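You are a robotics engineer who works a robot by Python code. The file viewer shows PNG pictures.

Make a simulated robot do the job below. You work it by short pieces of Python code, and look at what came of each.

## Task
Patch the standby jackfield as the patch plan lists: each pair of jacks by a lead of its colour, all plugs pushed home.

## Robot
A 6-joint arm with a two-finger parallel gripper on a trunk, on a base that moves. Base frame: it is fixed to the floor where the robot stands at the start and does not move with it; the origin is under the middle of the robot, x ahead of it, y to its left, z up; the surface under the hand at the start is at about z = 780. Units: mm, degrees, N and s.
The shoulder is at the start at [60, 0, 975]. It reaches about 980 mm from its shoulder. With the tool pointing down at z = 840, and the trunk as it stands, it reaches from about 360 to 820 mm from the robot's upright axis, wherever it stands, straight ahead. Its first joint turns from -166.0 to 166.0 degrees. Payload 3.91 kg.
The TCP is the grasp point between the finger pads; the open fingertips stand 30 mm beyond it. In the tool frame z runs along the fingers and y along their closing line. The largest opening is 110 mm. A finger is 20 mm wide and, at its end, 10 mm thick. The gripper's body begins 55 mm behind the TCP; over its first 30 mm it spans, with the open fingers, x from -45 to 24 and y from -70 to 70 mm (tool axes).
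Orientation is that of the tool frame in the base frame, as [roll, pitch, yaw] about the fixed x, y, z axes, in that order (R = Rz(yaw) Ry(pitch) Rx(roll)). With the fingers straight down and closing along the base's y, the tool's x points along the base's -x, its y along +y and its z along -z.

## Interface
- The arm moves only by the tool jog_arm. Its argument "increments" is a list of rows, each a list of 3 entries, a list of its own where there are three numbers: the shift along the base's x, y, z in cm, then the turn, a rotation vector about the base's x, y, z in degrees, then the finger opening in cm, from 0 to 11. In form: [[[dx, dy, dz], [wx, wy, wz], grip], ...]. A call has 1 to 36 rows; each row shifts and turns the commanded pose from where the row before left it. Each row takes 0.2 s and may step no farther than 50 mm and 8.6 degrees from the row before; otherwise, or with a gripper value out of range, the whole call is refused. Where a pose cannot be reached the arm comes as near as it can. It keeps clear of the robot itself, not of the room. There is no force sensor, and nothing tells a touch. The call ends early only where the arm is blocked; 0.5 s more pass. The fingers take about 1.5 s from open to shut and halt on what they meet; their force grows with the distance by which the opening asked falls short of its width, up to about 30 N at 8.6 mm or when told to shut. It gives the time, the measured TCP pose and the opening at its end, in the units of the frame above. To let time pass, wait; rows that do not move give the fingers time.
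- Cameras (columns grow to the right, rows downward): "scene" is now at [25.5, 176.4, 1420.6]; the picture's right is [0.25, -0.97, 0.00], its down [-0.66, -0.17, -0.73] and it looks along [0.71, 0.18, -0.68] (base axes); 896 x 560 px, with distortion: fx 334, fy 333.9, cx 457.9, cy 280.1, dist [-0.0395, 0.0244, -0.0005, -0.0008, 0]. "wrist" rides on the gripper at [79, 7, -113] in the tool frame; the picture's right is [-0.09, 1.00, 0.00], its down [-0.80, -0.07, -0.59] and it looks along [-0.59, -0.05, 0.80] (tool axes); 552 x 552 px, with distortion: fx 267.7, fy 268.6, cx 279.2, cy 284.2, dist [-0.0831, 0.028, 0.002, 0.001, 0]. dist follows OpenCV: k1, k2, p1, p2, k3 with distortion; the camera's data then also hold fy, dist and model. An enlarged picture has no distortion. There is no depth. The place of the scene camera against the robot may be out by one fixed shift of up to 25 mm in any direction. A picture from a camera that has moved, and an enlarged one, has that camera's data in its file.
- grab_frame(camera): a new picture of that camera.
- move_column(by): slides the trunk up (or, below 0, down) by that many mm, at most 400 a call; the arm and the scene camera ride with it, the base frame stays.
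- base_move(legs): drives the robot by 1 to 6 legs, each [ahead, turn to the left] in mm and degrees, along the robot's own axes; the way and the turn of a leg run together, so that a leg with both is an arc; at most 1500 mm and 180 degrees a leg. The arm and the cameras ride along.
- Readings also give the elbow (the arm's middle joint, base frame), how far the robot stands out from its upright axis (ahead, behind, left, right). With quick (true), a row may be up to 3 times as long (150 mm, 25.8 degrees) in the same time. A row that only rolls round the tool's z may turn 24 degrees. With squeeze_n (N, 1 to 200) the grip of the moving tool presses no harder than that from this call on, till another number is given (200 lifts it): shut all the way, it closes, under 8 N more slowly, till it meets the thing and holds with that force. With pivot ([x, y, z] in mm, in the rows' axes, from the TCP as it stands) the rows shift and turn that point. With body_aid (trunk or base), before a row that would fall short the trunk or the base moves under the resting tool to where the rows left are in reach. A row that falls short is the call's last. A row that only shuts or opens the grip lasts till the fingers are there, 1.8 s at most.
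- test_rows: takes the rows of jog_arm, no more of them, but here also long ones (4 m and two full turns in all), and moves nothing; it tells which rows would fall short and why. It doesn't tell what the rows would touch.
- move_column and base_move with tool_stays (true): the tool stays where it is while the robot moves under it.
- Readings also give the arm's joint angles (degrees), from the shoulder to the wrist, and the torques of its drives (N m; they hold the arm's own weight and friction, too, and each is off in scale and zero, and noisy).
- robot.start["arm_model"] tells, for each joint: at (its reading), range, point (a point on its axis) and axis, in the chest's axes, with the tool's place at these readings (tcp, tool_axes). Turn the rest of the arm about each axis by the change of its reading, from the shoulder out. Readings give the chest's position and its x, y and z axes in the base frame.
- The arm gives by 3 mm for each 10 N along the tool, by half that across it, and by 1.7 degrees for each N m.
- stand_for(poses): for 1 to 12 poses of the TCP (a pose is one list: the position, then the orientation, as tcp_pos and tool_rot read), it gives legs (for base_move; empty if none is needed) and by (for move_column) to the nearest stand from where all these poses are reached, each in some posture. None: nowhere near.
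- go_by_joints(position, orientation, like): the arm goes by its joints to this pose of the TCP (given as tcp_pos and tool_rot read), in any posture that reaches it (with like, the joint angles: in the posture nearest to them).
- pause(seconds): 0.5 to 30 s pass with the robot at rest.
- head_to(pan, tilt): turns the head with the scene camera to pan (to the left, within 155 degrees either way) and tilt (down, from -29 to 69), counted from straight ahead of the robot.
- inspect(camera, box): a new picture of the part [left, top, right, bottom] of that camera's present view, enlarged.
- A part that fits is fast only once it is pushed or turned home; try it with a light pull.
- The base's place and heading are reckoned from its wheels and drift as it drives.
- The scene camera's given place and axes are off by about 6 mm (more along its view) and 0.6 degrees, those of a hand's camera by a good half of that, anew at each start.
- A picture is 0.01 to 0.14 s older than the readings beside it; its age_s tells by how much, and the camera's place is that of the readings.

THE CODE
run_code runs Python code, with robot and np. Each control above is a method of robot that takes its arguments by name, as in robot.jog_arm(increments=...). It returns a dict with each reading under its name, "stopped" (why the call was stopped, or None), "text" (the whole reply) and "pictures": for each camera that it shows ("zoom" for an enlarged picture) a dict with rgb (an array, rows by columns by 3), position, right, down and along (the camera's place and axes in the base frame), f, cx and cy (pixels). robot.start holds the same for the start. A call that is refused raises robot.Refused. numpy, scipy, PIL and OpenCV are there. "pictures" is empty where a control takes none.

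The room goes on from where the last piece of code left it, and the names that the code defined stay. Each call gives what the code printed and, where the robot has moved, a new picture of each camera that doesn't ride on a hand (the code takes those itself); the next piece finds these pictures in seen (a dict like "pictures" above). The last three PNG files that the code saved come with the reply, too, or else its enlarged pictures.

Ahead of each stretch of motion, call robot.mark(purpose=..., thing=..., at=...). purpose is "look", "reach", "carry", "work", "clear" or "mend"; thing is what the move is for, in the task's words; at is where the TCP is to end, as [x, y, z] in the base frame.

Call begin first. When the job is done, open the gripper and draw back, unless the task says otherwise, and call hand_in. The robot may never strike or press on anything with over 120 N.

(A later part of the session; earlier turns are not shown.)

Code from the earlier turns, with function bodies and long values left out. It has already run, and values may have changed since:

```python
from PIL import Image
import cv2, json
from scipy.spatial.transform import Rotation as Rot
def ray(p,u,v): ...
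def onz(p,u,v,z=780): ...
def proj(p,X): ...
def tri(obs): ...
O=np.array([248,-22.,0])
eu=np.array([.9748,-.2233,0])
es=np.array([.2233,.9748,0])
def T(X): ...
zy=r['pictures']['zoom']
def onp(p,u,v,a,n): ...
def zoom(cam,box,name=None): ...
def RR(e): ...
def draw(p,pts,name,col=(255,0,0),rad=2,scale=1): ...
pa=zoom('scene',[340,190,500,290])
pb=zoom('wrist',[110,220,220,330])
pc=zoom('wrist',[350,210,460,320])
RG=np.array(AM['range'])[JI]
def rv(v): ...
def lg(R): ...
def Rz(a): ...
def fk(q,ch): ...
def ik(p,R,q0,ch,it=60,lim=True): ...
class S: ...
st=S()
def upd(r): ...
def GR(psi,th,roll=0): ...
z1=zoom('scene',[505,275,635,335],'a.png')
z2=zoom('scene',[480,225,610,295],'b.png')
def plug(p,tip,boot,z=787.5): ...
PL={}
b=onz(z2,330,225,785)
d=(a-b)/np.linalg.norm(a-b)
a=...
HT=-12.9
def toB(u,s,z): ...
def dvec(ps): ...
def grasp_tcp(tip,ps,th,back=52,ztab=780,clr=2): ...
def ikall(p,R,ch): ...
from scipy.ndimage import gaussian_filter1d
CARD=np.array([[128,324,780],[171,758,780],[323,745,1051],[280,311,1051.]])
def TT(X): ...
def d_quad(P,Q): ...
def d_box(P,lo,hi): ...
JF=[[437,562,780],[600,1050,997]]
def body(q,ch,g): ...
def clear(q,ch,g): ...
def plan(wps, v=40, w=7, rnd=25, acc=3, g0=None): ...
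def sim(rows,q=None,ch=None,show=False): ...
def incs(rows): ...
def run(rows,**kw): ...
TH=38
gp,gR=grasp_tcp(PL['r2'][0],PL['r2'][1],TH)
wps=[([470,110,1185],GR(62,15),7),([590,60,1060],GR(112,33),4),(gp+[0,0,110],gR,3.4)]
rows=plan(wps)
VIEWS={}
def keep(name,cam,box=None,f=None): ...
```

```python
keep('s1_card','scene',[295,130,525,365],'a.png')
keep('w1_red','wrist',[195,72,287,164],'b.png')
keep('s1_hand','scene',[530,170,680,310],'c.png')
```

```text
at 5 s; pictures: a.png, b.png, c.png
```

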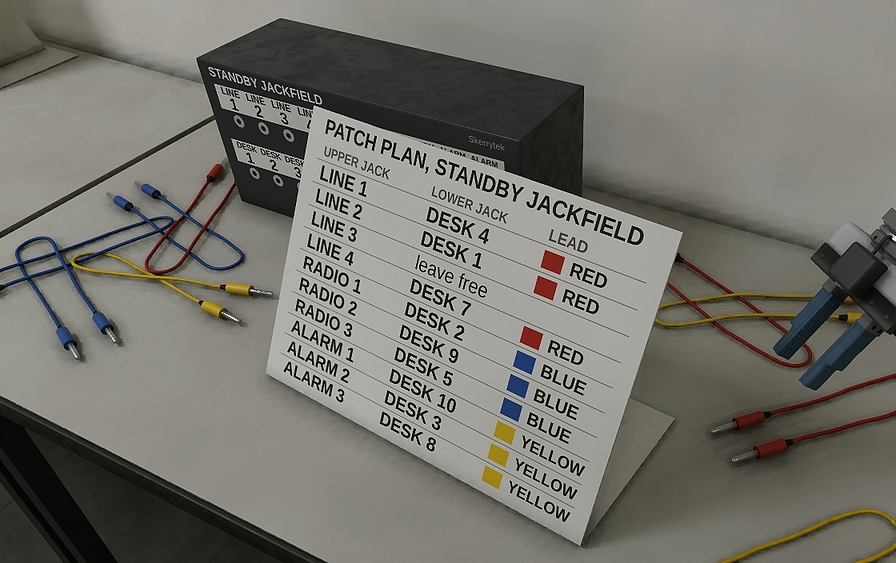

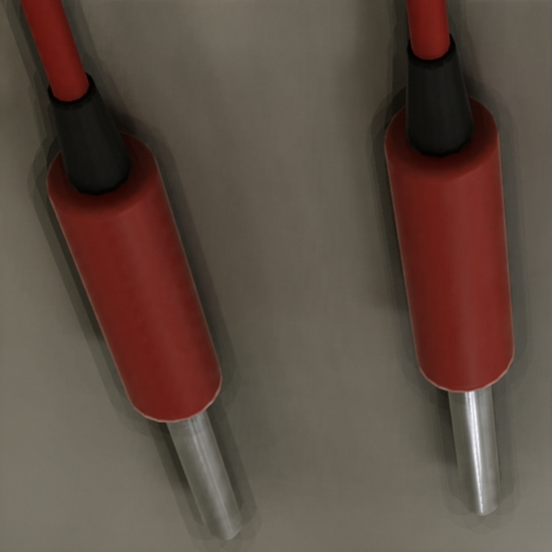

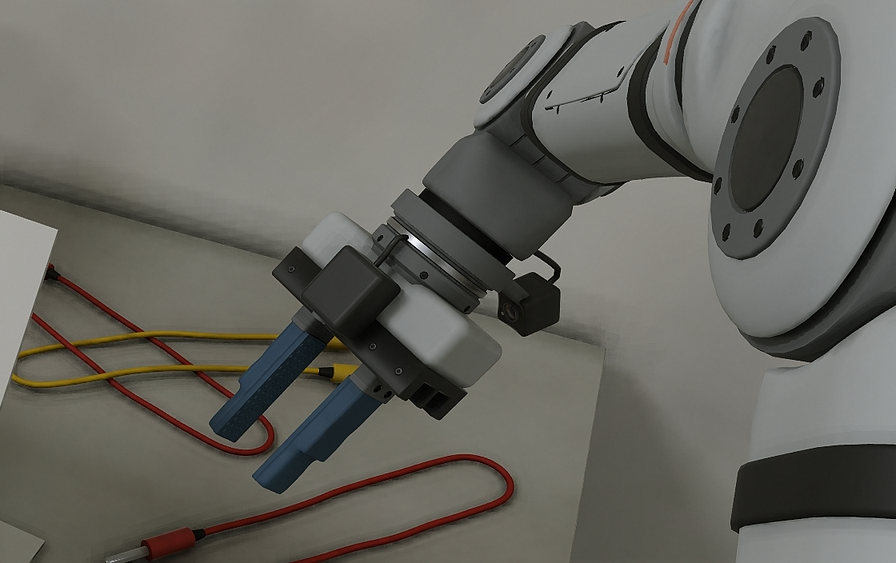

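```python
keep('w1_fin','wrist',[215,200,345,330],'a.png')
keep('w1_yel','wrist',[325,175,417,267],'b.png')
keep('w1_room','wrist',[290,180,552,400],'c.png')
```

```text
at 5 s; pictures: a.png, b.png, c.png
```

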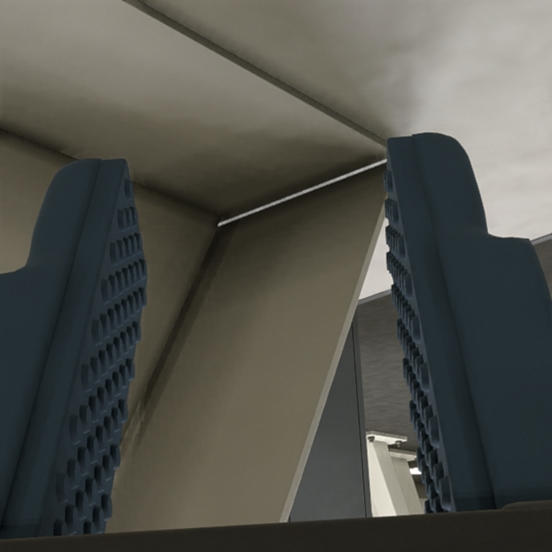

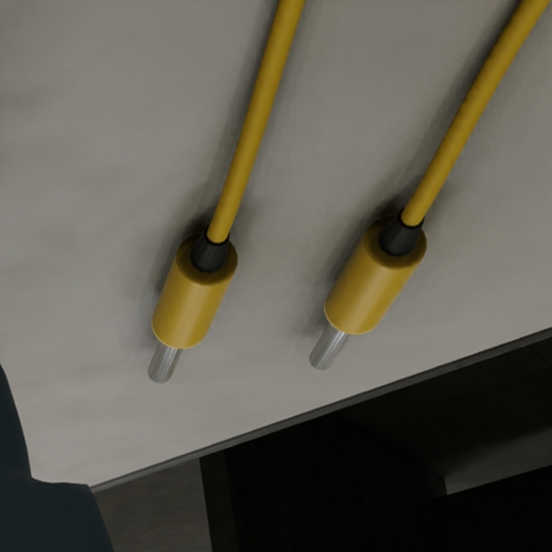

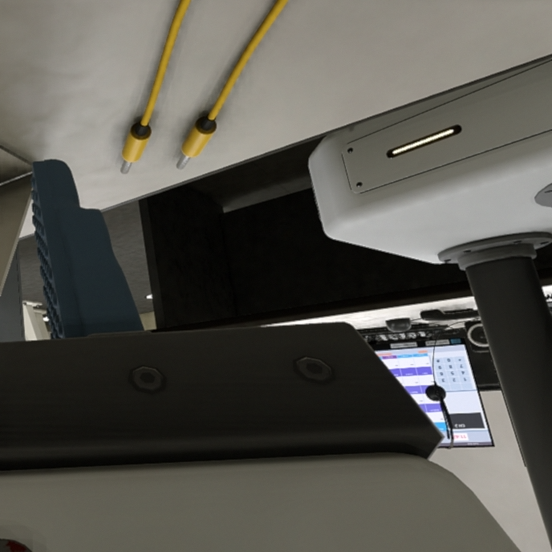

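```python
np.set_printoptions(precision=2,suppress=True,linewidth=170)
def CM(p): return np.stack([p['right'],p['down'],p['along']],1)
for k in('w0','w0_red','w1','w1_red'):
    p=VIEWS[k];print(k,p['R'].T@(p['position']-p['tcp']),p['cR'].T@(p['position']-p['cp']),np.degrees(lg((p['R'].T@CM(p))@(VIEWS['w0']['R'].T@CM(VIEWS['w0'])).T)),np.degrees(lg((p['cR'].T@CM(p))@(VIEWS['w0']['R'].T@CM(VIEWS['w0'])).T)))
    pp,Rr,_,_=fk(p['q'],p['ch']);print('   fk-tcp',pp-p['tcp'],np.degrees(lg(Rr@p['R'].T)))
print(VIEWS['s1_hand']['position'],z1['position'],CM(VIEWS['s1_hand'])-CM(z1))
pr=VIEWS['w1_room']
for uv,z in(((160,330),750),((300,317),750),((480,298),750),((225,212),0),((140,200),0)): print(T(onz(pr,*uv,z)))
from scipy.optimize import least_squares
from scipy.ndimage import map_coordinates, gaussian_filter
from scipy.spatial import ConvexHull
PD=dict(r=7.5,L=33.,pin=29.5,rp=3.1,boot=10.5)
def colmap(im,col):
    im=im.astype(float);R_,G_,B_=im[...,0],im[...,1],im[...,2];s=R_+G_+B_+30
    return {'r':(R_-(G_+B_)/2)/s,'y':((R_+G_)/2-B_)/s,'b':(B_-(R_+G_)/2)/s}[col]
def circ(c,d,r,n=72):
    a=np.cross(d,[0,0,1.]) if abs(d[2])<.9 else np.cross(d,[1.,0,0]);a/=np.linalg.norm(a);b=np.cross(d,a);t=np.arange(n)*2*np.pi/n
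    return c+r*(np.cos(t)[:,None]*a+np.sin(t)[:,None]*b)
def hull(p,P):
    uv=proj(p,P);return uv[ConvexHull(uv).vertices]
def sil(p,F,d,r=None,L=None):   # F: centre of body's front face
    r=r or PD['r'];L=L or PD['L'];return hull(p,np.vstack([circ(F,d,r),circ(F-d*L,d,r)]))
def sdist(H,X):
    e=np.roll(H,-1,0)-H;n=np.stack([e[:,1],-e[:,0]],1);n/=np.linalg.norm(n,axis=1)[:,None]+1e-12
    return ((X[:,None,:]-H[None])*n[None]).sum(2).max(1)
def edges(p,F,d,col,sr=8,excl=None):
    cm=gaussian_filter(colmap(p['rgb'],col),1.0);H=sil(p,F,d);Hc=np.vstack([H,H[:1]]);s=np.r_[0,np.cumsum(np.linalg.norm(np.diff(Hc,axis=0),axis=1))]
    t=np.linspace(0,s[-1],120,endpoint=False);X=np.stack([np.interp(t,s,Hc[:,0]),np.interp(t,s,Hc[:,1])],1)
    tg=np.roll(X,-1,0)-np.roll(X,1,0);n=np.stack([tg[:,1],-tg[:,0]],1);n/=np.linalg.norm(n,axis=1)[:,None]
    ok=np.ones(len(X),bool);v=F-p['position']
    B=F-d*PD['L']
    ok&=sdist(hull(p,np.vstack([circ(B,d,5.5),circ(B-d*(PD['boot']+8),d,4)])),X)>3 if (B-p['position'])@d>-5 else True
    ok&=sdist(hull(p,np.vstack([circ(F,d,4),circ(F+d*PD['pin'],d,4)])),X)>3 if v@d<5 else True
    if excl is not None:
        for E in excl: ok&=sdist(E,X)>3
    o=np.arange(-sr,sr+.01,.25);out=[]
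    for x,nn in zip(X[ok],n[ok]):
        Q=x+o[:,None]*nn
        if Q.min()<1 or Q[:,0].max()>cm.shape[1]-2 or Q[:,1].max()>cm.shape[0]-2: continue
        pf=map_coordinates(cm,[Q[:,1],Q[:,0]],order=1);g=-np.gradient(pf);i=np.argmax(g)
        if pf[:i+1].max()-pf[i:].min()>.06 and 2<i<len(o)-3:
            w=np.maximum(g[max(0,i-8):i+9]-.4*g[i],0);out.append(x+nn*(w@o[max(0,i-8):i+9])/w.sum())
    return np.array(out)
def dv2(ps,pt): return dvec(ps)*np.cos(np.radians(pt))+np.array([0,0,np.sin(np.radians(pt))])
def fitplug(ps_,x0,col,free=(0,1,2,3),srs=(14,8,5,4),excl=None):
    x=np.array(x0,float);free=list(free)
    for sr in srs:
        E=[edges(p,x[:3],dv2(*x[3:]),col,sr,excl[i] if excl else None) for i,p in enumerate(ps_)]
        def res(y):
            z=x.copy();z[free]=y;return np.concatenate([sdist(sil(p,z[:3],dv2(*z[3:])),e) for p,e in zip(ps_,E) if len(e)]+[(y-x[free])*.02])
        s=least_squares(res,x[free],loss='soft_l1',f_scale=.7,diff_step=None,x_scale=1);x[free]=s.x
    return x,E,np.median(np.abs(s.fun))
def showplug(p,xs,name,Es=None):
    im=p['rgb'].copy()
    for x in xs:
        d=dv2(*x[3:]);F=x[:3]
        for H in(sil(p,F,d),hull(p,np.vstack([circ(F,d,PD['rp']),circ(F+d*(PD['pin']-2),d,PD['rp']),circ(F+d*PD['pin'],d,1)]))):
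            cv2.polylines(im,[np.round(H*16).astype(np.int32)],True,(0,255,0),1,cv2.LINE_AA,4)
    for E in Es or []:
        for e in E: cv2.circle(im,tuple(np.round(e).astype(int)),1,(255,255,255),-1)
    if name: Image.fromarray(im).save(name)
    return im
def init2(p,tip,boot,z=787.5):
    a,ps,L=plug(p,tip,boot,z);b=a-dvec(ps)*L;return np.r_[(a+b)/2+dvec(ps)*7,ps,0]
for k,p in(('s0_red',z1),('s0_yel',zy)): p['cam']='scene';VIEWS[k]=p
OBS=[('w0_red','r2',(346,180),(227,270)),('w0_red','r1',(422,244),(302,329)),('w0_yel','y2',(293,147),(143,293)),('w0_yel','y1',(385,248),(237,385)),
('s0_red','r1',(106,316),(275,265)),('s0_red','r2',(165,399),(339,345)),('s0_yel','y1',(84,353),(257,289)),('s0_yel','y2',(132,453),(311,385)),
('w1_red','r2',(479,507),(431,47)),('w1_red','r1',(227,531),(70,87)),('w1_yel','y1',(159,374),(218,238)),('w1_yel','y2',(319,362),(411,218))]
FIT={}
for v,k,t,b in OBS:
    p=VIEWS[v];x,E,m=fitplug([p],init2(p,t,b),k[0]);FIT[v,k]=(x,E[0]);print(v,k,x,len(E[0]),round(m,2))
ims=[showplug(VIEWS[v],[FIT[vv,k][0] for vv,k in FIT if vv==v],None,[FIT[vv,k][1] for vv,k in FIT if vv==v]) for v in('w1_red','w1_yel','w0_red','w0_yel')]
Image.fromarray(np.vstack([np.hstack(ims[:2]),np.hstack(ims[2:])])).save('a.png')
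```

```text
w0 [  80.6     7.3  -114.06] [  80.6     7.3  -114.06] [0. 0. 0.] [0. 0. 0.]
   fk-tcp [-0.   -0.36 -0.36] [ 0.01 -0.11 -0.01]
w0_red [  80.6     7.3  -114.06] [  80.6     7.3  -114.06] [0. 0. 0.] [0. 0. 0.]
   fk-tcp [-0.   -0.36 -0.36] [ 0.01 -0.11 -0.01]
w1 [  78.22    6.83 -113.1 ] [  78.74    7.14 -112.03] [0.06 0.23 0.12] [ 0.03  0.03 -0.06]
   fk-tcp [ 1.56 -0.07 -0.53] [-0.01  0.03 -0.13]
w1_red [  78.22    6.83 -113.1 ] [  78.74    7.14 -112.03] [0.06 0.23 0.12] [ 0.03  0.03 -0.06]
   fk-tcp [ 1.56 -0.07 -0.53] [-0.01  0.03 -0.13]
[  25.6  176.4 1420.7] [  25.5  176.4 1420.6] [[0. 0. 0.]
 [0. 0. 0.]
 [0. 0. 0.]]
[-1099.13   858.23   750.  ]
[-1275.61   521.92   750.  ]
[-1419.12   148.49   750.  ]
[-2409.22  1050.82    -0.  ]
[-1867.58  1248.91     0.  ]
w0_red r2 [639.5   86.2  722.24 125.34   0.  ] 104 0.26
w0_red r1 [685.18 110.52 714.08 125.24   0.  ] 102 0.16
w0_yel y2 [384.82 165.65 727.98 125.81   0.  ] 104 0.12
w0_yel y1 [423.59 192.73 726.41 125.77   0.  ] 103 0.09
s0_red r1 [708.42 132.42 707.14 125.78   0.  ] 102 0.11
s0_red r2 [663.66 105.07 713.   125.79   0.  ] 102 0.12
s0_yel y1 [443.88 208.72 718.68 126.35   0.  ] 101 0.08
s0_yel y2 [404.35 180.87 721.1  126.38   0.  ] 101 0.1
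w1_red r2 [584.87 128.51 772.1  125.36   0.  ] 103 0.32
w1_red r1 [621.85 156.71 770.41 125.26   0.  ] 101 0.19
w1_yel y1 [376.72 231.12 772.2  126.04   0.  ] 99 0.25
w1_yel y2 [338.93 204.48 772.04 125.96   0.  ] 101 0.26
at 5 s; pictures: a.png
```

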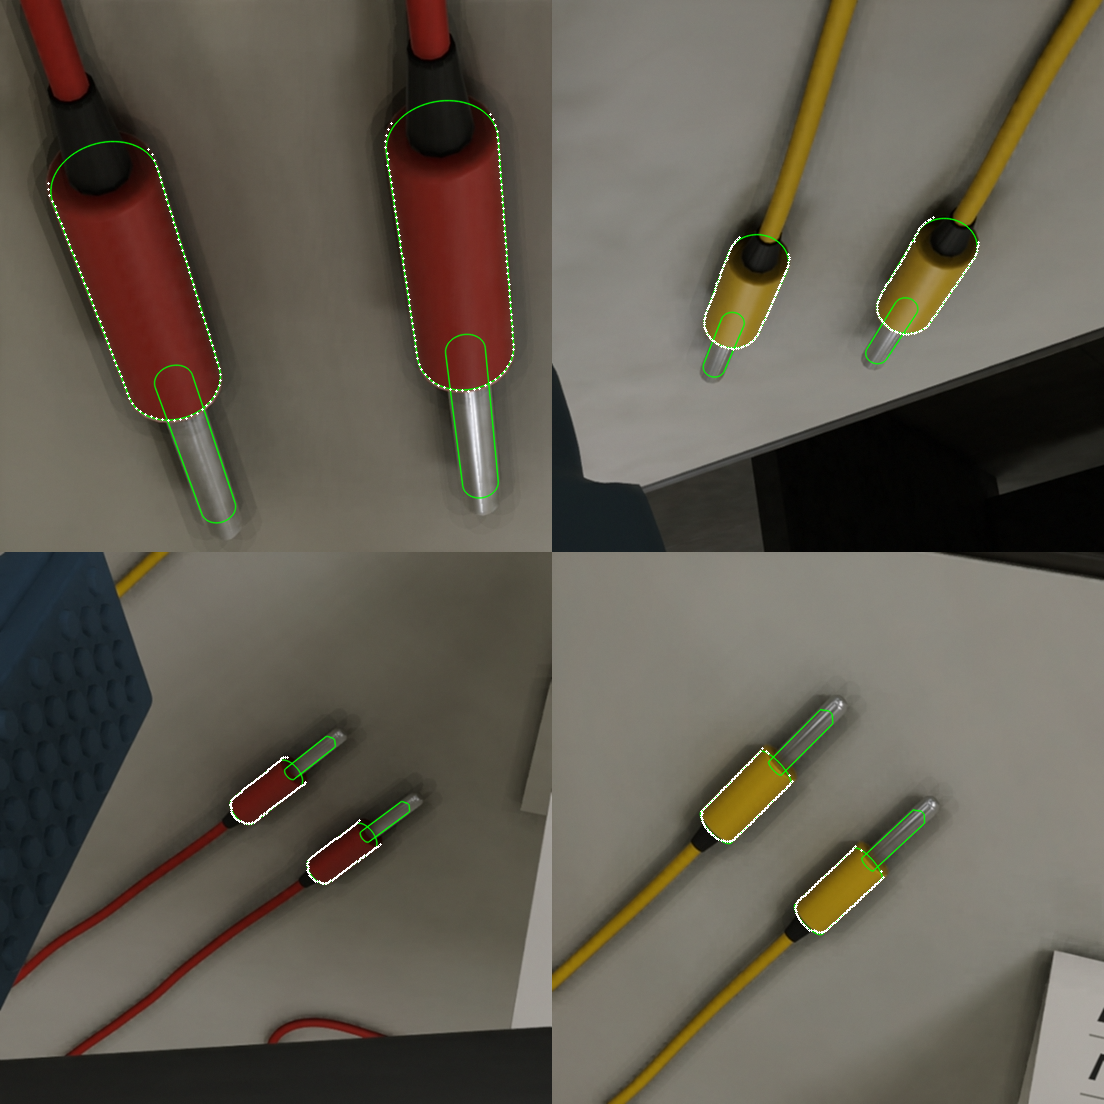

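```python
for k in('w0','w1'):
    p=VIEWS[k];pp,Rr,_,_=fk(p['q'],p['ch']);print(k,Rr.T@(p['position']-pp),(Rr.T@CM(p)).round(4).tolist())
CAMP=np.array([79.2,7,-113.2])
p=VIEWS['w1'];CAMR=fk(p['q'],p['ch'])[1].T@CM(p);p=VIEWS['w0'];CAMR=rv(lg((fk(p['q'],p['ch'])[1].T@CM(p))@CAMR.T)/2)@CAMR
U_,_,V_=np.linalg.svd(CAMR);CAMR=U_@V_
def corr(p,c):
    q=dict(p);M=CM(p);q['position']=p['position']+M@c[:3];M2=M@rv(np.radians(c[3:]));q['right'],q['down'],q['along']=M2.T;return q
def intool(p):
    q=dict(p);q['position']=CAMP.copy();q['right'],q['down'],q['along']=CAMR.T;return q
def toolpose(p):
    R=CM(p)@CAMR.T;return p['position']-R@CAMP,R
FOB=[(pb,110.1,-1,1,(361,121)),(pb,110.1,-1,-1,(404,252)),(pc,110.1,1,1,(114,98)),(pc,110.1,1,-1,(96,234)),(VIEWS['w1_fin'],34.0,-1,1,(125,159)),(VIEWS['w1_fin'],34.0,1,1,(387,138))]
SOB=[(pa,'w0',110.1,-1,1,0),]
names=['r1','r2','y1','y2']
def unpack(x): return x[:6],x[6:12],x[12:15],x[15:27].reshape(4,3),x[27:30],x[30:42].reshape(2,6),x[42]
def res(x):
    cw,cs,(zt,r,L),pl,(e,fx,fz),vn,pin=unpack(x);out=[]
    def cam(v):
        p=VIEWS[v]
        return corr(corr(p,vn[int(v[1])]),cw) if v[0]=='w' else corr(p,cs)
    for (v,k),(_,E) in FIT.items():
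        a=pl[names.index(k)];out.append(sdist(sil(cam(v),np.r_[a[:2],zt+r],dvec(a[2]),r,L),E[::3])/1.5)
    for v,k,t,b in OBS[:8]:
        a=pl[names.index(k)];out.append((proj(cam(v),np.r_[a[:2],zt+r]+pin*dvec(a[2]))[0]-t)/3)
    for p,w,sy,sx,uv in FOB:
        q=corr(intool(p),cw);out.append((proj(q,[sx*fx,sy*(w/2+e),fz])[0]-uv)/3)
    out+=[cw[:3]/2.5,cw[3:]/.3,cs[:3]/8,cs[3:]/.5,[(fx-9.7)/.3,(fz-29.8)/.5,(e-2)/2],(vn[:,:3]/.3).ravel(),(vn[:,3:]/.03).ravel()]
    return np.concatenate(out)
x0=np.r_[np.zeros(12),780,6.8,30,np.array([[*(PL[k][0]-30*dvec(PL[k][1]))[:2],PL[k][1]] for k in names]).ravel(),2,9.7,29.8,np.zeros(12),30]
s=least_squares(res,x0,loss='soft_l1');sd=np.sqrt(np.diag(np.linalg.inv(s.jac.T@s.jac)))
for a,b in zip(unpack(s.x),unpack(sd)):print(a,'+-',b)
print(np.sqrt(np.mean(s.fun**2)),s.fun[-27-12-16:-27])
```

```text
w0 [  80.39    7.65 -114.57] [[-0.0878, -0.8002, -0.5932], [0.9961, -0.0703, -0.0525], [0.0002, -0.5956, 0.8034]]
w1 [  77.15    7.79 -112.94] [[-0.088, -0.8016, -0.5915], [0.9961, -0.0705, -0.0526], [0.0004, -0.5938, 0.8046]]
[ 1.25  0.54  2.34  0.16  0.11 -0.04] +- [0.31 0.42 1.47 0.07 0.07 0.09]
[-3.51 -6.43  9.67 -0.6   0.28  0.26] +- [3.43 4.86 3.06 0.34 0.24 0.2 ]
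[781.77   6.72  31.01] +- [0.69 0.03 0.3 ]
[[625.31 140.15 125.42]
 [591.14 115.88 125.46]
 [401.88 208.55 126.01]
 [367.91 183.92 126.04]] +- [[0.65 0.79 0.23]
 [0.57 0.8  0.22]
 [0.39 0.5  0.3 ]
 [0.44 0.55 0.31]]
[ 1.33  9.58 29.74] +- [0.46 0.19 0.5 ]
[[ 0.   -0.01 -0.01  0.   -0.   -0.  ]
 [ 0.    0.   -0.01 -0.    0.   -0.  ]] +- [[0.3  0.29 0.3  0.03 0.03 0.03]
 [0.3  0.3  0.3  0.03 0.03 0.03]]
30.568731108265744 +- 0.5932336197692063
0.3673576013238755 [-0.83 -0.37 -0.89 -0.34 -1.05  0.29 -0.81  0.17 -0.6   0.26 -0.98  0.33 -0.32  0.11 -0.4  -0.02 -0.05  0.07  0.36 -0.42 -0.17 -0.18 -0.32  0.74 -0.35  0.01  0.75 -0.04]
at 5 s; pictures: none, as the robot has not moved
```

```python
cw,cs,(ZT,PD['r'],PD['L']),pl,_,_,PD['pin']=unpack(s.x);PD['boot']=12
def C(p): return corr(p,cw if p['cam']=='wrist' else cs)
def gpose(F,ps,th=None,back=21,clr=1.5,zax=None):
    R=GR(ps,th or TH);c=np.array(F,float)-dvec(ps)*back;c[2]=(ZT if zax is None else zax-PD['r'])+clr
    return c-R@np.array([10,0,30.]),R
def look(name,cam,X,size=92,f=None):
    full=robot.grab_frame(camera=cam)['pictures'][cam];full=dict(full);full['cam']=cam
    u,v=proj(C(full),X)[0];H,W=full['rgb'].shape[:2];sx=size/2 if cam=='wrist' else size/2*896/563;sy=size/2
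    u=np.clip(u,sx,W-sx);v=np.clip(v,sy,H-sy)
    return keep(name,cam,[u-sx,v-sy,u+sx,v+sy],f)
F=np.r_[pl[1][:2],ZT+PD['r']];psi=pl[1][2]
gp,gR=gpose(F,psi)
rows=plan([(gp+[0,0,28],gR,3.0)],v=30);sim(rows)
r=run(rows)
p=look('w2_red','wrist',F+dvec(125)*-8+dvec(35)*15,120)
for k in('r1','r2'):
    a=pl[names.index(k)];x,E,m=fitplug([C(p)],[a[0],a[1],ZT+PD['r'],a[2],0],'r');FIT['w2_red',k]=(x,E[0]);print(k,x,a,m)
showplug(C(p),[FIT['w2_red',k][0] for k in('r1','r2')],'a.png',[FIT['w2_red',k][1] for k in('r1','r2')])
tp,tR=toolpose(p);print(tp-st.cp,np.degrees(lg(tR@st.cR.T)))
look('s2','scene',F,94,'b.png');
```

```text
rows 6 ikerr 0.0 maxdq [0.08 1.52 0.91 0.22 2.05 1.22] lim [162.5   70.87  62.72 133.34  31.4   30.41] min|j6| 75.8
  end q [   1.13   47.13   84.28   30.66   75.77 -141.59]  clear card,jf_f,jf_b,tab_f,tab_b,wall [136.01 352.81 325.04  31.28  73.4  217.45]
t 7.0 tcp [608.5  91.5 840.4] err [-0.96  1.36 -0.67] [0.24, 0.17, -0.26] w 30.5 q [   1.2   47.4   84.1   30.9   75.9 -141.6] chz 974.2
r1 [625.96 139.69 788.75 125.61   0.  ] [625.31 140.15 125.42] 0.25159753138508495
r2 [592.38 114.65 789.41 125.47   0.  ] [591.14 115.88 125.46] 0.4474796731902673
[-1.07  1.08 -0.39] [ 0.18  0.15 -0.27]
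at 7 s; pictures: scene, a.png, b.png
```

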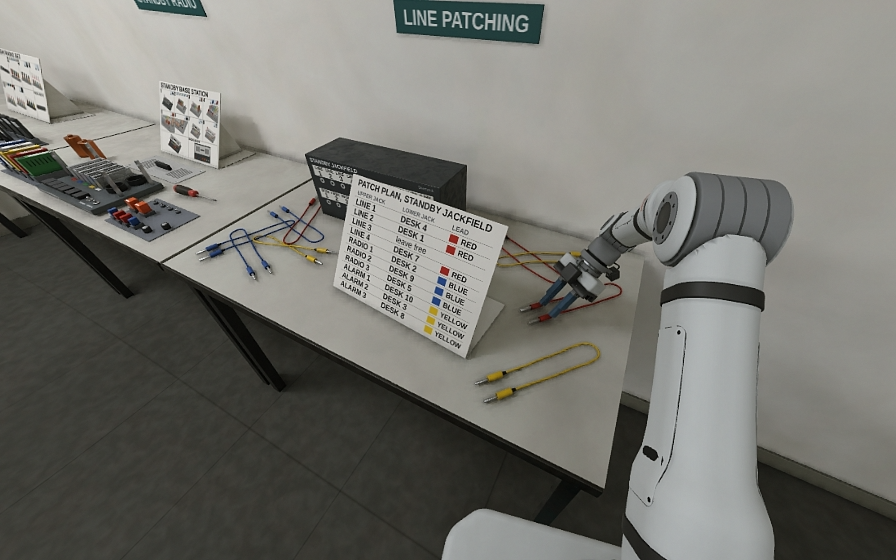

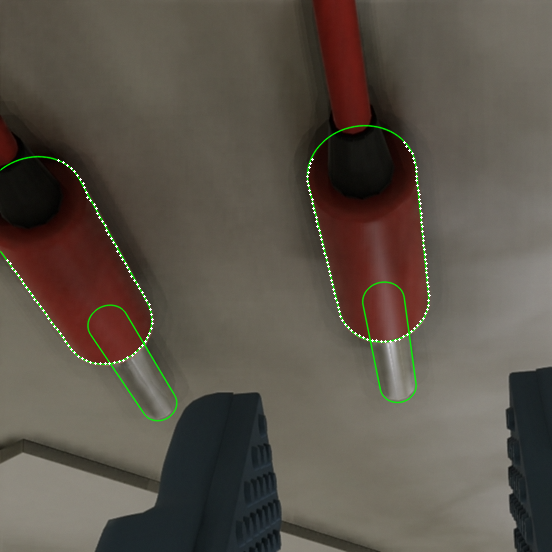

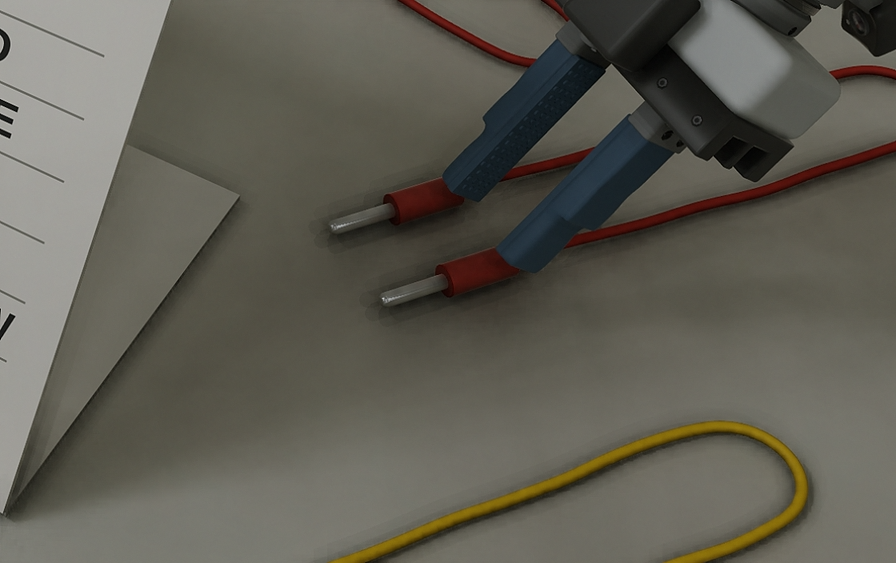

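```python
F=np.array([591.7,115.3,788.7]);psi=125.5
gp,gR=gpose(F,psi);err=tp-st.cp
rows=plan([(gp-err*[.7,.7,.5],gR,2.6)],v=14);rows+=[(rows[-1][0],rows[-1][1],0.0)]
r=run(rows);print(r['text'])
p=look('w3_red','wrist',F,92,'a.png');tp,tR=toolpose(p);print(tp-gp,np.degrees(lg(tR@gR.T)))
look('s3','scene',F,60,'b.png');
```

```text
t 9.0 tcp [609.7  89.7 812.5] err [-1.09  0.87 -0.76] [0.28, 0.3, 0.26] w 12.2 q [   1.3   50.2   83.7   30.9   74.2 -143.2] chz 974.2
t: 9.0
tcp_pos: [609.7, 89.7, 812.5]
tool_rot: [179.9, 38.4, -54.3]
grip_width: 12.2
joint angles: [1.3, 50.2, 0.0, 83.7, 30.9, 74.2, -143.2]
joint torques: [-0.23, -35.58, 0.33, -6.13, 0.23, 0.65, -0.03]
elbow: [391.0, -6.0, 1204.9]
joints allow a turn about the tool's z of: [310.0, -30.0]
trunk travel left (down, up): [-400.0, 210.0]
robot x, y, heading: [0.1, 3.4, -0.2]
stands out: [746.0, 260.0, 263.0, 263.0]
chest position: [1.6, -0.3, 974.2]
chest axes: [[1.0, 0.0, -0.0002], [0.0, 1.0, 0.0], [0.0002, 0.0, 1.0]]
head pan, tilt: [14.4, 43.0]
[-1.58  0.64  0.13] [0.21 0.35 0.19]
at 9 s; pictures: scene, a.png, b.png
```

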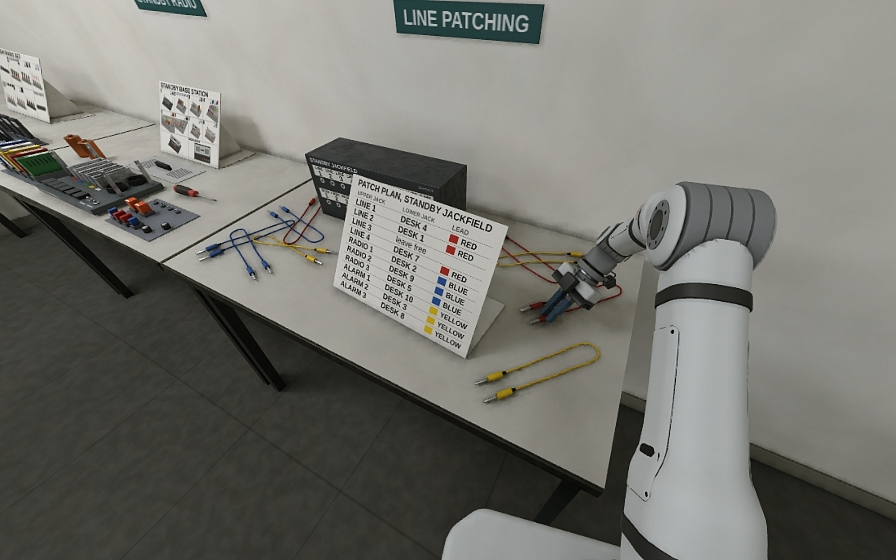

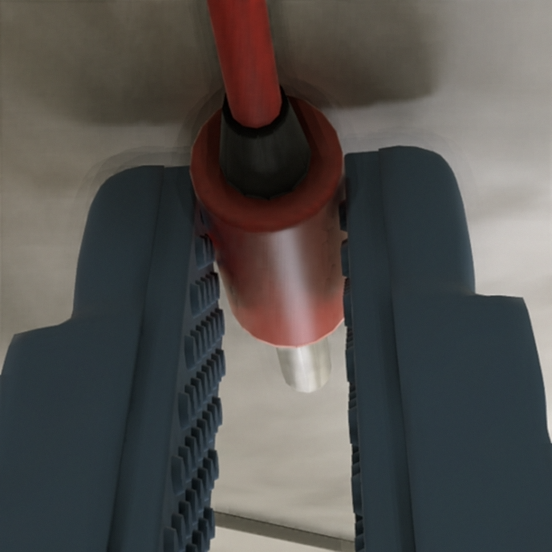

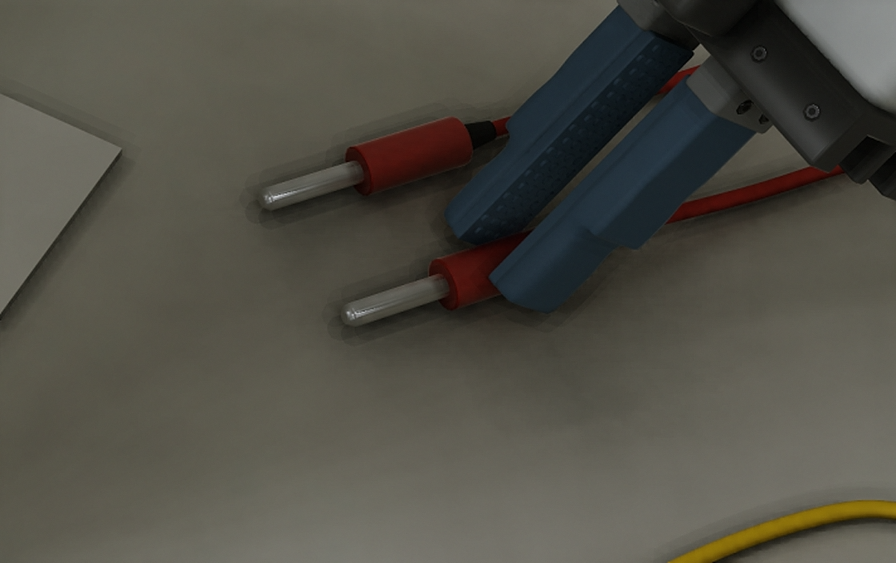

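```python
def HT_(p): return corr(intool(p),cw)
def fingers(p,w):
    return [hull(p,np.array([[x,sy*y,z] for x in(-10,10) for y in(w/2+.3,w/2+12) for z in(30,-20)])) for sy in(-1,1)]
x,E,m=fitplug([C(p)],[*F,psi,0],'r',free=(0,1,2,3),srs=(8,5,4));print(x,m)
Ft=tR.T@(x[:3]-tp);dt=tR.T@dv2(*x[3:]);print('in hand',Ft,dt,'nominal',gR.T@(F-gp),gR.T@dvec(psi))
print('tip px',proj(C(p),x[:3]+27.5*dv2(*x[3:])),p['cx'],p['cy'],p['f'])
showplug(C(p),[x],'b.png',E)
robot.mark(purpose='carry',thing='red lead',at=[640,50,1410])
rows=plan([(gp+[5,-5,120],gR,0),([640,55,1130],GR(65,38),0),([640,50,1300],GR(15,40),0),([635,45,1410],GR(0,42),0,25)]);e,_=sim(rows)
if e<1: r=run(rows)
look('w4','wrist',st.p+st.R@Ft,92,'a.png');
```

```text
[591.08 115.6  789.04 124.46   0.  ] 0.9820533158872387
in hand [-9.12 -0.77 38.03] [-0.78 -0.02  0.62] nominal [-9.89  0.   38.65] [-0.79 -0.    0.62]
tip px [[293.6  365.26]] 295.6 457.2 1590.4
rows 26 ikerr 0.0 maxdq [ 1.58  2.72  6.08  5.88  4.   10.46] lim [157.49  67.8   46.35 124.    31.04  28.8 ] min|j6| 57.8
  end q [-5.94 13.5  48.35 -4.08 76.33  5.38]  clear card,jf_f,jf_b,tab_f,tab_b,wall [130.52 368.59 325.85  14.31  56.43 216.23]
t 14.7 tcp [ 632.8   45.1 1410.5] err [-2.2  0.1  0.5] [-0.0, 0.0, -0.1] w 12.2 q [-5.9 13.4 48.7 -4.3 76.   5.6] chz 974.2
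at 15 s; pictures: scene, b.png, a.png
```

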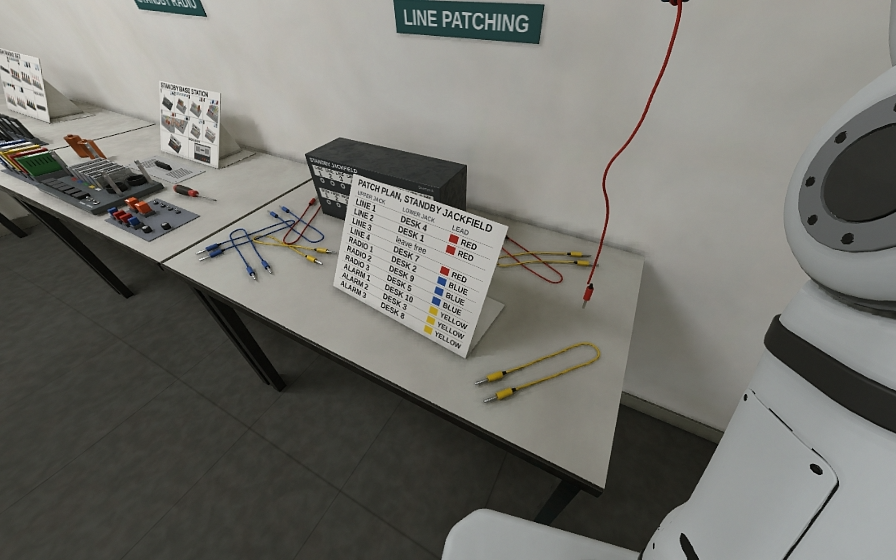

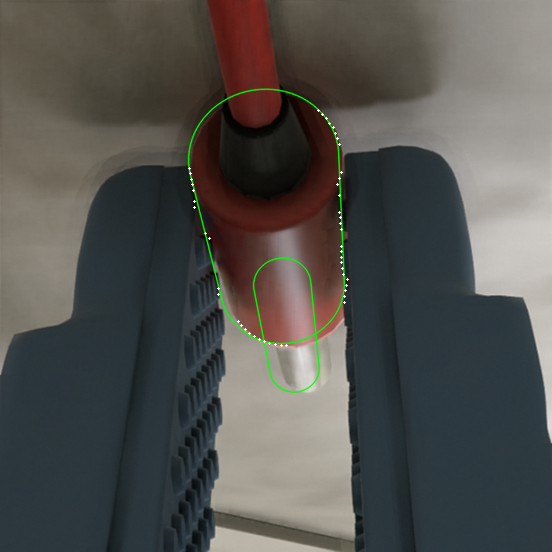

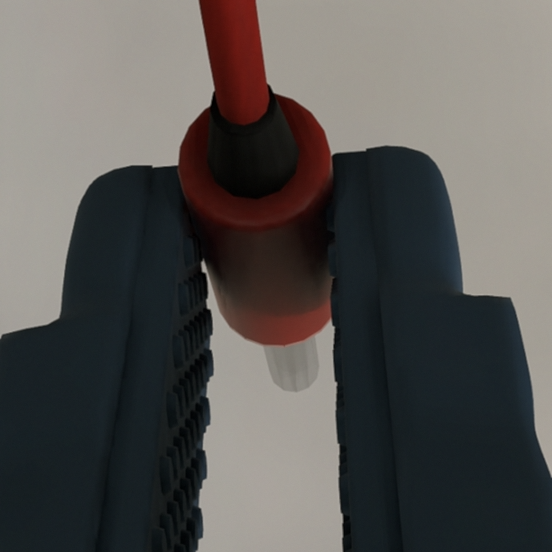

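```python
p=keep('s4','scene',[480,0,800,330],'a.png');q=keep('w4f','wrist',None,'b.png')
def closest_vert(p,u,v,xy):
    o,d=ray(p,u,v);t=(np.array(xy)-o[:2])@d[:2]/(d[:2]@d[:2]);return o+t*d
sc=dict(seen['scene']);sc['cam']='scene'
for uv in[(583,309),(592,283),(605,180),(640,125),(676,30)]: print(closest_vert(C(sc),*uv,(570,45)))
```

```text
[567.16  34.81 874.09]
[567.73  36.74 952.03]
[ 575.73   73.28 1167.34]
[ 571.56   51.38 1256.1 ]
[ 571.18   49.74 1363.88]
at 18 s; pictures: a.png, b.png
```

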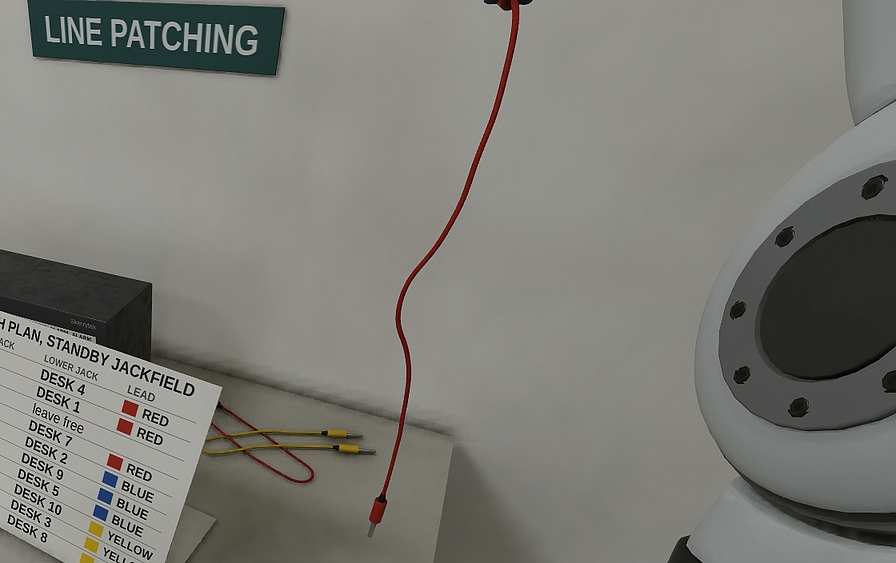

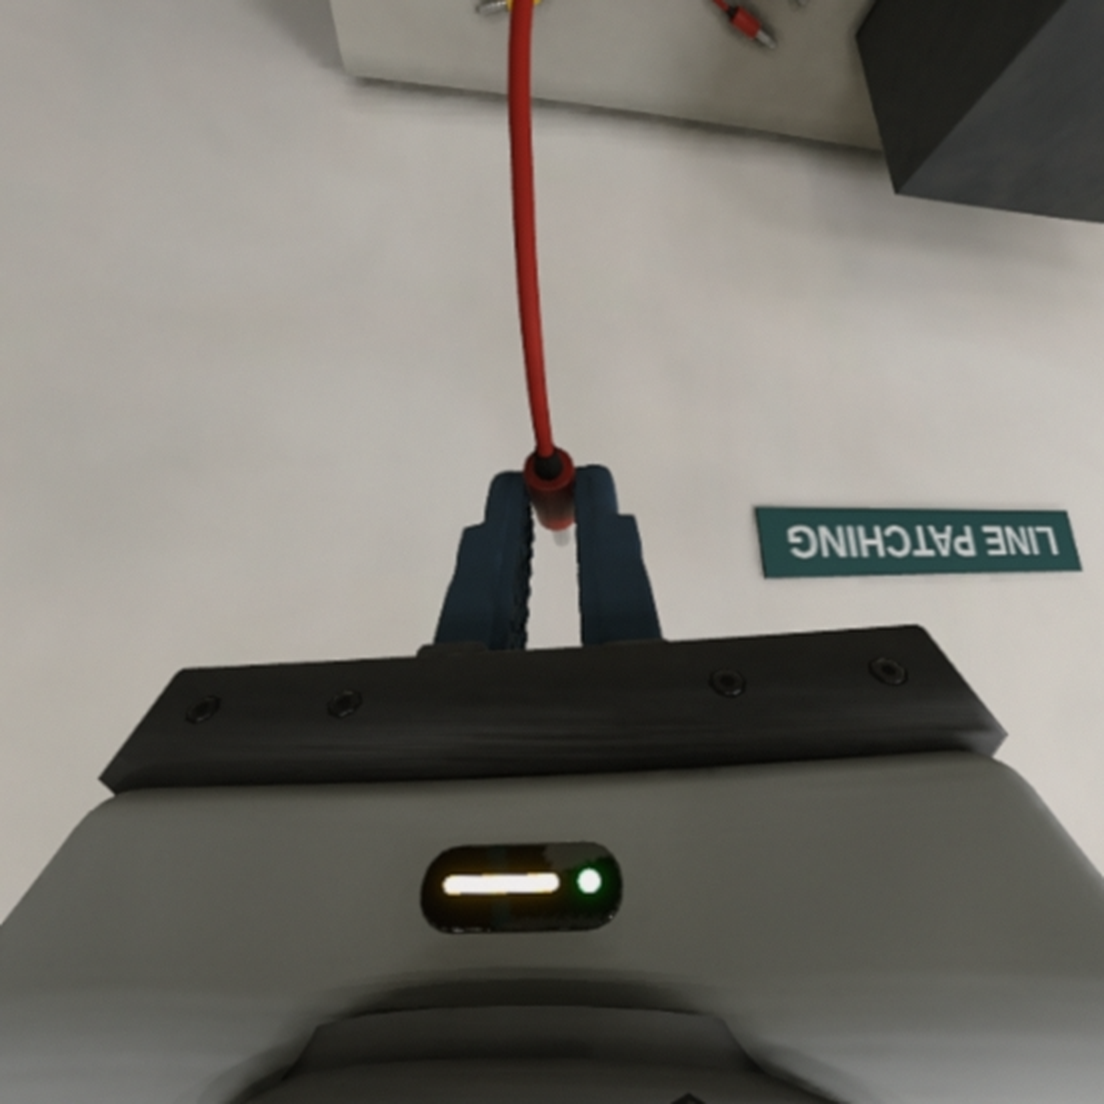

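```python
pz=keep('s4_left','scene',[185,185,345,290],'a.png')
```

```text
at 20 s; pictures: a.png
```

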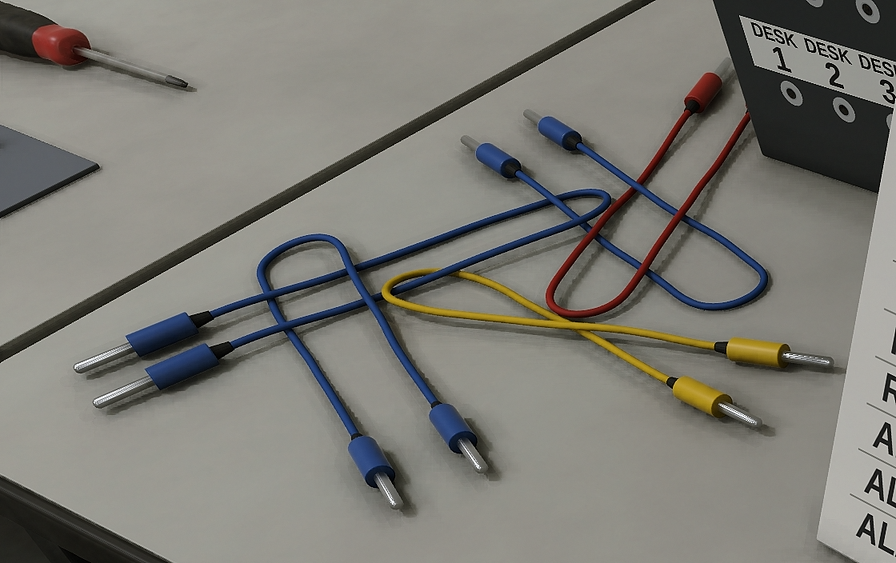

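```python
cz=C(pz)
for k,t,b in[('b1',(74,368),(211,316)),('b2',(93,404),(230,346)),('b3',(399,506),(355,434)),('b4',(484,470),(436,403)),('y5',(761,423),(668,381)),('y6',(834,363),(714,346)),('b5',(462,139),(519,174)),('b6',(526,112),(580,146)),('r5',(730,62),(687,111))]:
    PL[k]=plug(cz,t,b,788.5);a,ps,L=PL[k];print(k,T(a),round(ps+12.9,1),round(L,1))
def best(p,R,ch):
    az=np.degrees(np.arctan2(*((ch[1].T@(p-205*R[:,2]-ch[0])-[60,0,0])[[1,0]])));o=[]
    for j5,j7 in((-40,100),(40,-100),(-90,110),(90,-110),(0,0)):
        q,e=ik(p,R,[-az,35,90,j5,50,j7],ch,it=40,lim=False)
        if e<.5 and q[4]>0 and q[2]>0:
            q[[3,5]]=(q[[3,5]]+180)%360-180;return q
    return None
for ub,sb,h in((-210,560,900),(-210,640,900),(-210,640,975),(-210,700,900)):
    ch=(toB(ub,sb,h),Rz(HT));print('stand',ub,sb,h)
    for k in('y1','y2','y3','y4','r3','b1','b2','b3','b4','y5','y6','b5','b6','r5'):
        p,R=gpose(PL[k][0]-30*dvec(PL[k][1]),PL[k][1]);q=best(p,R,ch);print('  ',k,None if q is None else q.round(0))
    for s_,z in((1004,838),(784,838),(608,838),(608,918)):
        p,R=gpose(toB(437,s_,z),HT,zax=z);q=best(p,R,ch);print('  ',s_,z,None if q is None else q.round(0))
```

```text
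b1 [  79.77 1210.46  788.5 ] 159.5 71.0
b2 [  64.74 1170.8   788.5 ] 163.1 71.1
b3 [ 84.88 951.3  788.5 ] -112.2 74.7
b4 [124.38 934.66 788.5 ] -111.3 73.4
y5 [219.65 831.21 788.5 ] -92.9 72.1
y6 [277.68 831.5  788.5 ] -75.0 74.4
b5 [ 347.49 1213.23  788.5 ] 79.3 68.5
b6 [ 390.92 1202.62  788.5 ] 77.8 67.2
r5 [ 503.65 1128.16  788.5 ] 19.1 66.0
stand -210 560 900
   y1 [ 48.  35. 100.  -4.  83. 175.]
   y2 [ 52.  35.  99.  -7.  84. 172.]
   y3 [ 19.  65.  40. -35.  54.  65.]
   y4 [ 21.  61.  48. -38.  51.  69.]
   r3 [ 21.  64.  42.  40.  75. -97.]
   b1 [ -55.   57.   56.   37.   80. -115.]
   b2 [ -55.   52.   66.   37.   78. -122.]
   b3 [-62.  46.  78.  -4.  94. 175.]
   b4 [-58.  47.  76.  -7.  94. 171.]
   y5 [-50.  40.  90. -22.  83. 152.]
   y6 [-50.  40.  91. -31.  76. 140.]
   b5 [-45.  48.  73.  41.  32. -64.]
   b6 [-42.  52.  67.  38.  35. -62.]
   r5 [-47.  54.  62. -31.  33.  50.]
   1004 838 [-46.  39.  82. -45.  39.  77.]
   784 838 [-28.  23. 111. -56.  20.  77.]
   608 838 [ -6.  17. 120. -40.   6.  45.]
   608 918 [ -6.  10. 115. -13.  17.  18.]
stand -210 640 900
   y1 [ 53.  42.  86.  -7.  89. 171.]
   y2 [ 57.  43.  84. -10.  90. 168.]
   y3 None
   y4 [ 27.  72.  26. -31.  57.  56.]
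   r3 None
   b1 [ -51.   47.   77.   37.   74. -124.]
   b2 [ -50.   43.   84.   36.   73. -130.]
   b3 [-58.  38.  95.  -6.  86. 173.]
   b4 [-54.  38.  93.  -9.  86. 169.]
   y5 [-45.  33. 103. -25.  76. 151.]
   y6 [-45.  33. 103. -35.  69. 140.]
   b5 [-40.  41.  88.  51.  30. -79.]
   b6 [-37.  44.  82.  48.  33. -77.]
   r5 [-42.  46.  79. -36.  24.  52.]
   1004 838 [-40.  32.  95. -49.  32.  78.]
   784 838 [-19.  19. 117. -57.  13.  71.]
   608 838 [  4.  17. 121.  30.   5. -33.]
   608 918 [  4.  10. 115.   9.  17. -12.]
stand -210 640 975
   y1 [ 53.  48.  87.  -7.  82. 172.]
   y2 [ 57.  50.  85. -10.  83. 169.]
   y3 None
   y4 [ 27.  76.  30. -34.  51.  61.]
   r3 None
   b1 [ -51.   53.   78.   39.   69. -129.]
   b2 [ -50.   49.   85.   38.   67. -135.]
   b3 [-58.  44.  96.  -6.  78. 173.]
   b4 [-54.  45.  94.  -9.  78. 170.]
   y5 [-45.  41. 104. -26.  68. 155.]
   y6 [-45.  40. 104. -37.  62. 145.]
   b5 [-40.  48.  89.  63.  26. -93.]
   b6 [-37.  51.  83.  58.  28. -88.]
   r5 [-42.  52.  80. -48.  19.  65.]
   1004 838 [-40.  39.  98. -62.  27.  93.]
   784 838 [ -19.   27.  119. -106.   12.  121.]
   608 838 [   4.   25.  123.  158.    7. -162.]
   608 918 [  4.  16. 120.  26.   6. -30.]
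stand -210 700 900
   y1 [ 56.  48.  74.  -9.  95. 167.]
   y2 [ 60.  50.  70. -11.  96. 164.]
   y3 None
   y4 None
   r3 None
   b1 [ -48.   41.   88.   37.   72. -130.]
   b2 [ -47.   38.   95.   36.   71. -135.]
   b3 [-54.  32. 105.  -8.  80. 171.]
   b4 [-50.  33. 103. -11.  81. 167.]
   y5 [-40.  29. 111. -29.  71. 150.]
   y6 [-40.  29. 111. -39.  64. 139.]
   b5 [-35.  37.  96.  57.  31. -90.]
   b6 [-32.  40.  90.  53.  33. -87.]
   r5 [-38.  41.  88. -39.  18.  52.]
   1004 838 [-35.  28. 103. -53.  27.  79.]
   784 838 [-11.  18. 119. -52.   9.  60.]
   608 838 [ 12.  18. 119.  53.   9. -62.]
   608 918 [ 12.  11. 114.  23.  19. -32.]
at 20 s; pictures: none, as the robot has not moved
```

```python
def drive(pose,legs):
    u,s_,h=pose
    for a,t in legs:
        c=a*(np.sinc(t/360));m=np.radians(h+t/2);u+=c*np.cos(m);s_+=c*np.sin(m);h+=t
    return np.array([u,s_,h])
b0=np.r_[T([st.base[0],st.base[1],0])[:2],st.base[2]+12.9]
f=lambda x:drive(b0,[[-180,40],[x[0],90-40-b0[2]],[x[1],-30],[x[2],-60]])-[-208,550,0]
s_=least_squares(lambda x:np.r_[f(x)[:2],(x[2]-130)*.01],[300,250,130]);print(s_.x,f(s_.x))
for k in range(1,5): print(drive(b0,[[-180,40],[s_.x[0],50-b0[2]],[s_.x[1],-30],[s_.x[2],-60]][:k]))
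rows=plan([([520,-170,1420],GR(-22,42),0),([330,-340,1420],GR(-50,42),0)],v=28);e,_=sim(rows)
```

```text
[-1300.99  1910.96   130.  ] [ 0. -0.  0.]
[-395.74 -125.88   52.7 ]
[ -804.47 -1336.9     90.  ]
[-315.51  487.93   60.  ]
[-208.  550.    0.]
rows 21 ikerr 0.0 maxdq [3.83 2.07 2.61 0.6  0.53 0.81] lim [111.57  75.69  46.7  159.7   38.9  166.31] min|j6| 74.0
  end q [52.43 -8.2  72.12  1.69 74.12 -2.28]  clear card,jf_f,jf_b,tab_f,tab_b,wall [375.55 562.29 585.67 601.32 246.21 315.68]
at 20 s; pictures: none, as the robot has not moved
```

```python
mk=lambda x:[[-180,40],[120,float(50-b0[2])],[float(x[0]),0],[float(x[1]),-90]]
s_=least_squares(lambda x:(drive(b0,mk(x))-[-210,550,0])[:2],[400,230]);legs=mk(s_.x);print(legs)
robot.mark(purpose='carry',thing='red lead to the jackfield',at=toB(60,230,1420).tolist())
r=run(rows)
r=robot.base_move(legs=legs);print(r['text']);upd(r)
```

```text
[[-180, 40], [120, 37.3], [416.13600166707556, 0], [232.53913676165283, -90]]
t 24.4 tcp [ 329.8 -339.9 1418.8] err [-0.2  0.1 -1.2] [0.11, 0.19, -0.07] w 12.2 q [52.3 -8.2 72.4  1.6 73.9 -2.2] chz 974.2
t: 35.6
tcp_pos: [425.1, 153.7, 1419.6]
tool_rot: [-180.0, 42.2, 118.4]
grip_width: 12.2
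joint angles: [52.3, -8.3, 0.0, 72.5, 1.5, 73.7, -2.1]
joint torques: [-0.29, -11.12, 0.34, -7.41, 0.01, -0.87, -0.05]
elbow: [219.8, 558.4, 1376.8]
trunk travel left (down, up): [-400.0, 210.0]
robot x, y, heading: [169.5, 548.2, -11.6]
stands out: [360.0, 260.0, 263.0, 371.0]
chest position: [171.4, 551.1, 974.5]
chest axes: [[0.9795, -0.2014, 0.0002], [0.2014, 0.9795, 0.0001], [-0.0002, 0.0, 1.0]]
head pan, tilt: [14.4, 43.1]
cut short: leg 4
at 36 s; pictures: scene
```

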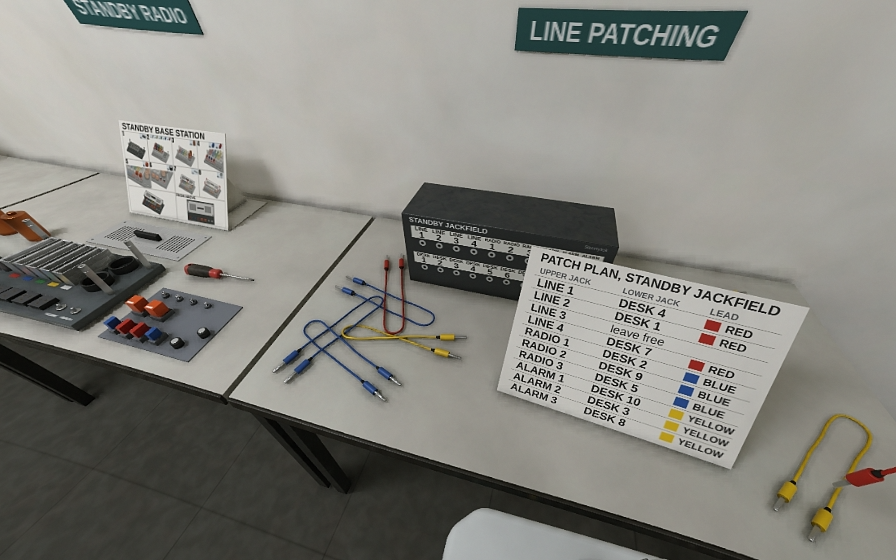

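```python
print(r['stopped'],[k for k in r.keys()])
Rb=Rz(-11.6+.2)
st.cp=st.p.copy();st.cR=st.R.copy()
p=keep('s5','scene');print(p['position'],p['along'])
keep('s5_jf','scene',[395,190,575,310],'a.png');keep('s5_left','scene',[255,245,485,410],'b.png');keep('s5_tr','scene',[400,440,700,560],'c.png');
```

```text
None ['stopped', 'text', 't', 'tcp_pos', 'tool_rot', 'grip_width', 'joint angles', 'joint torques', 'elbow', 'trunk travel left (down, up)', 'robot x, y, heading', 'stands out', 'chest position', 'chest axes', 'head pan, tilt', 'cut short', 'pictures']
[ 232.1  719.5 1420.6] [ 0.73  0.04 -0.68]
at 39 s; pictures: a.png, b.png, c.png
```

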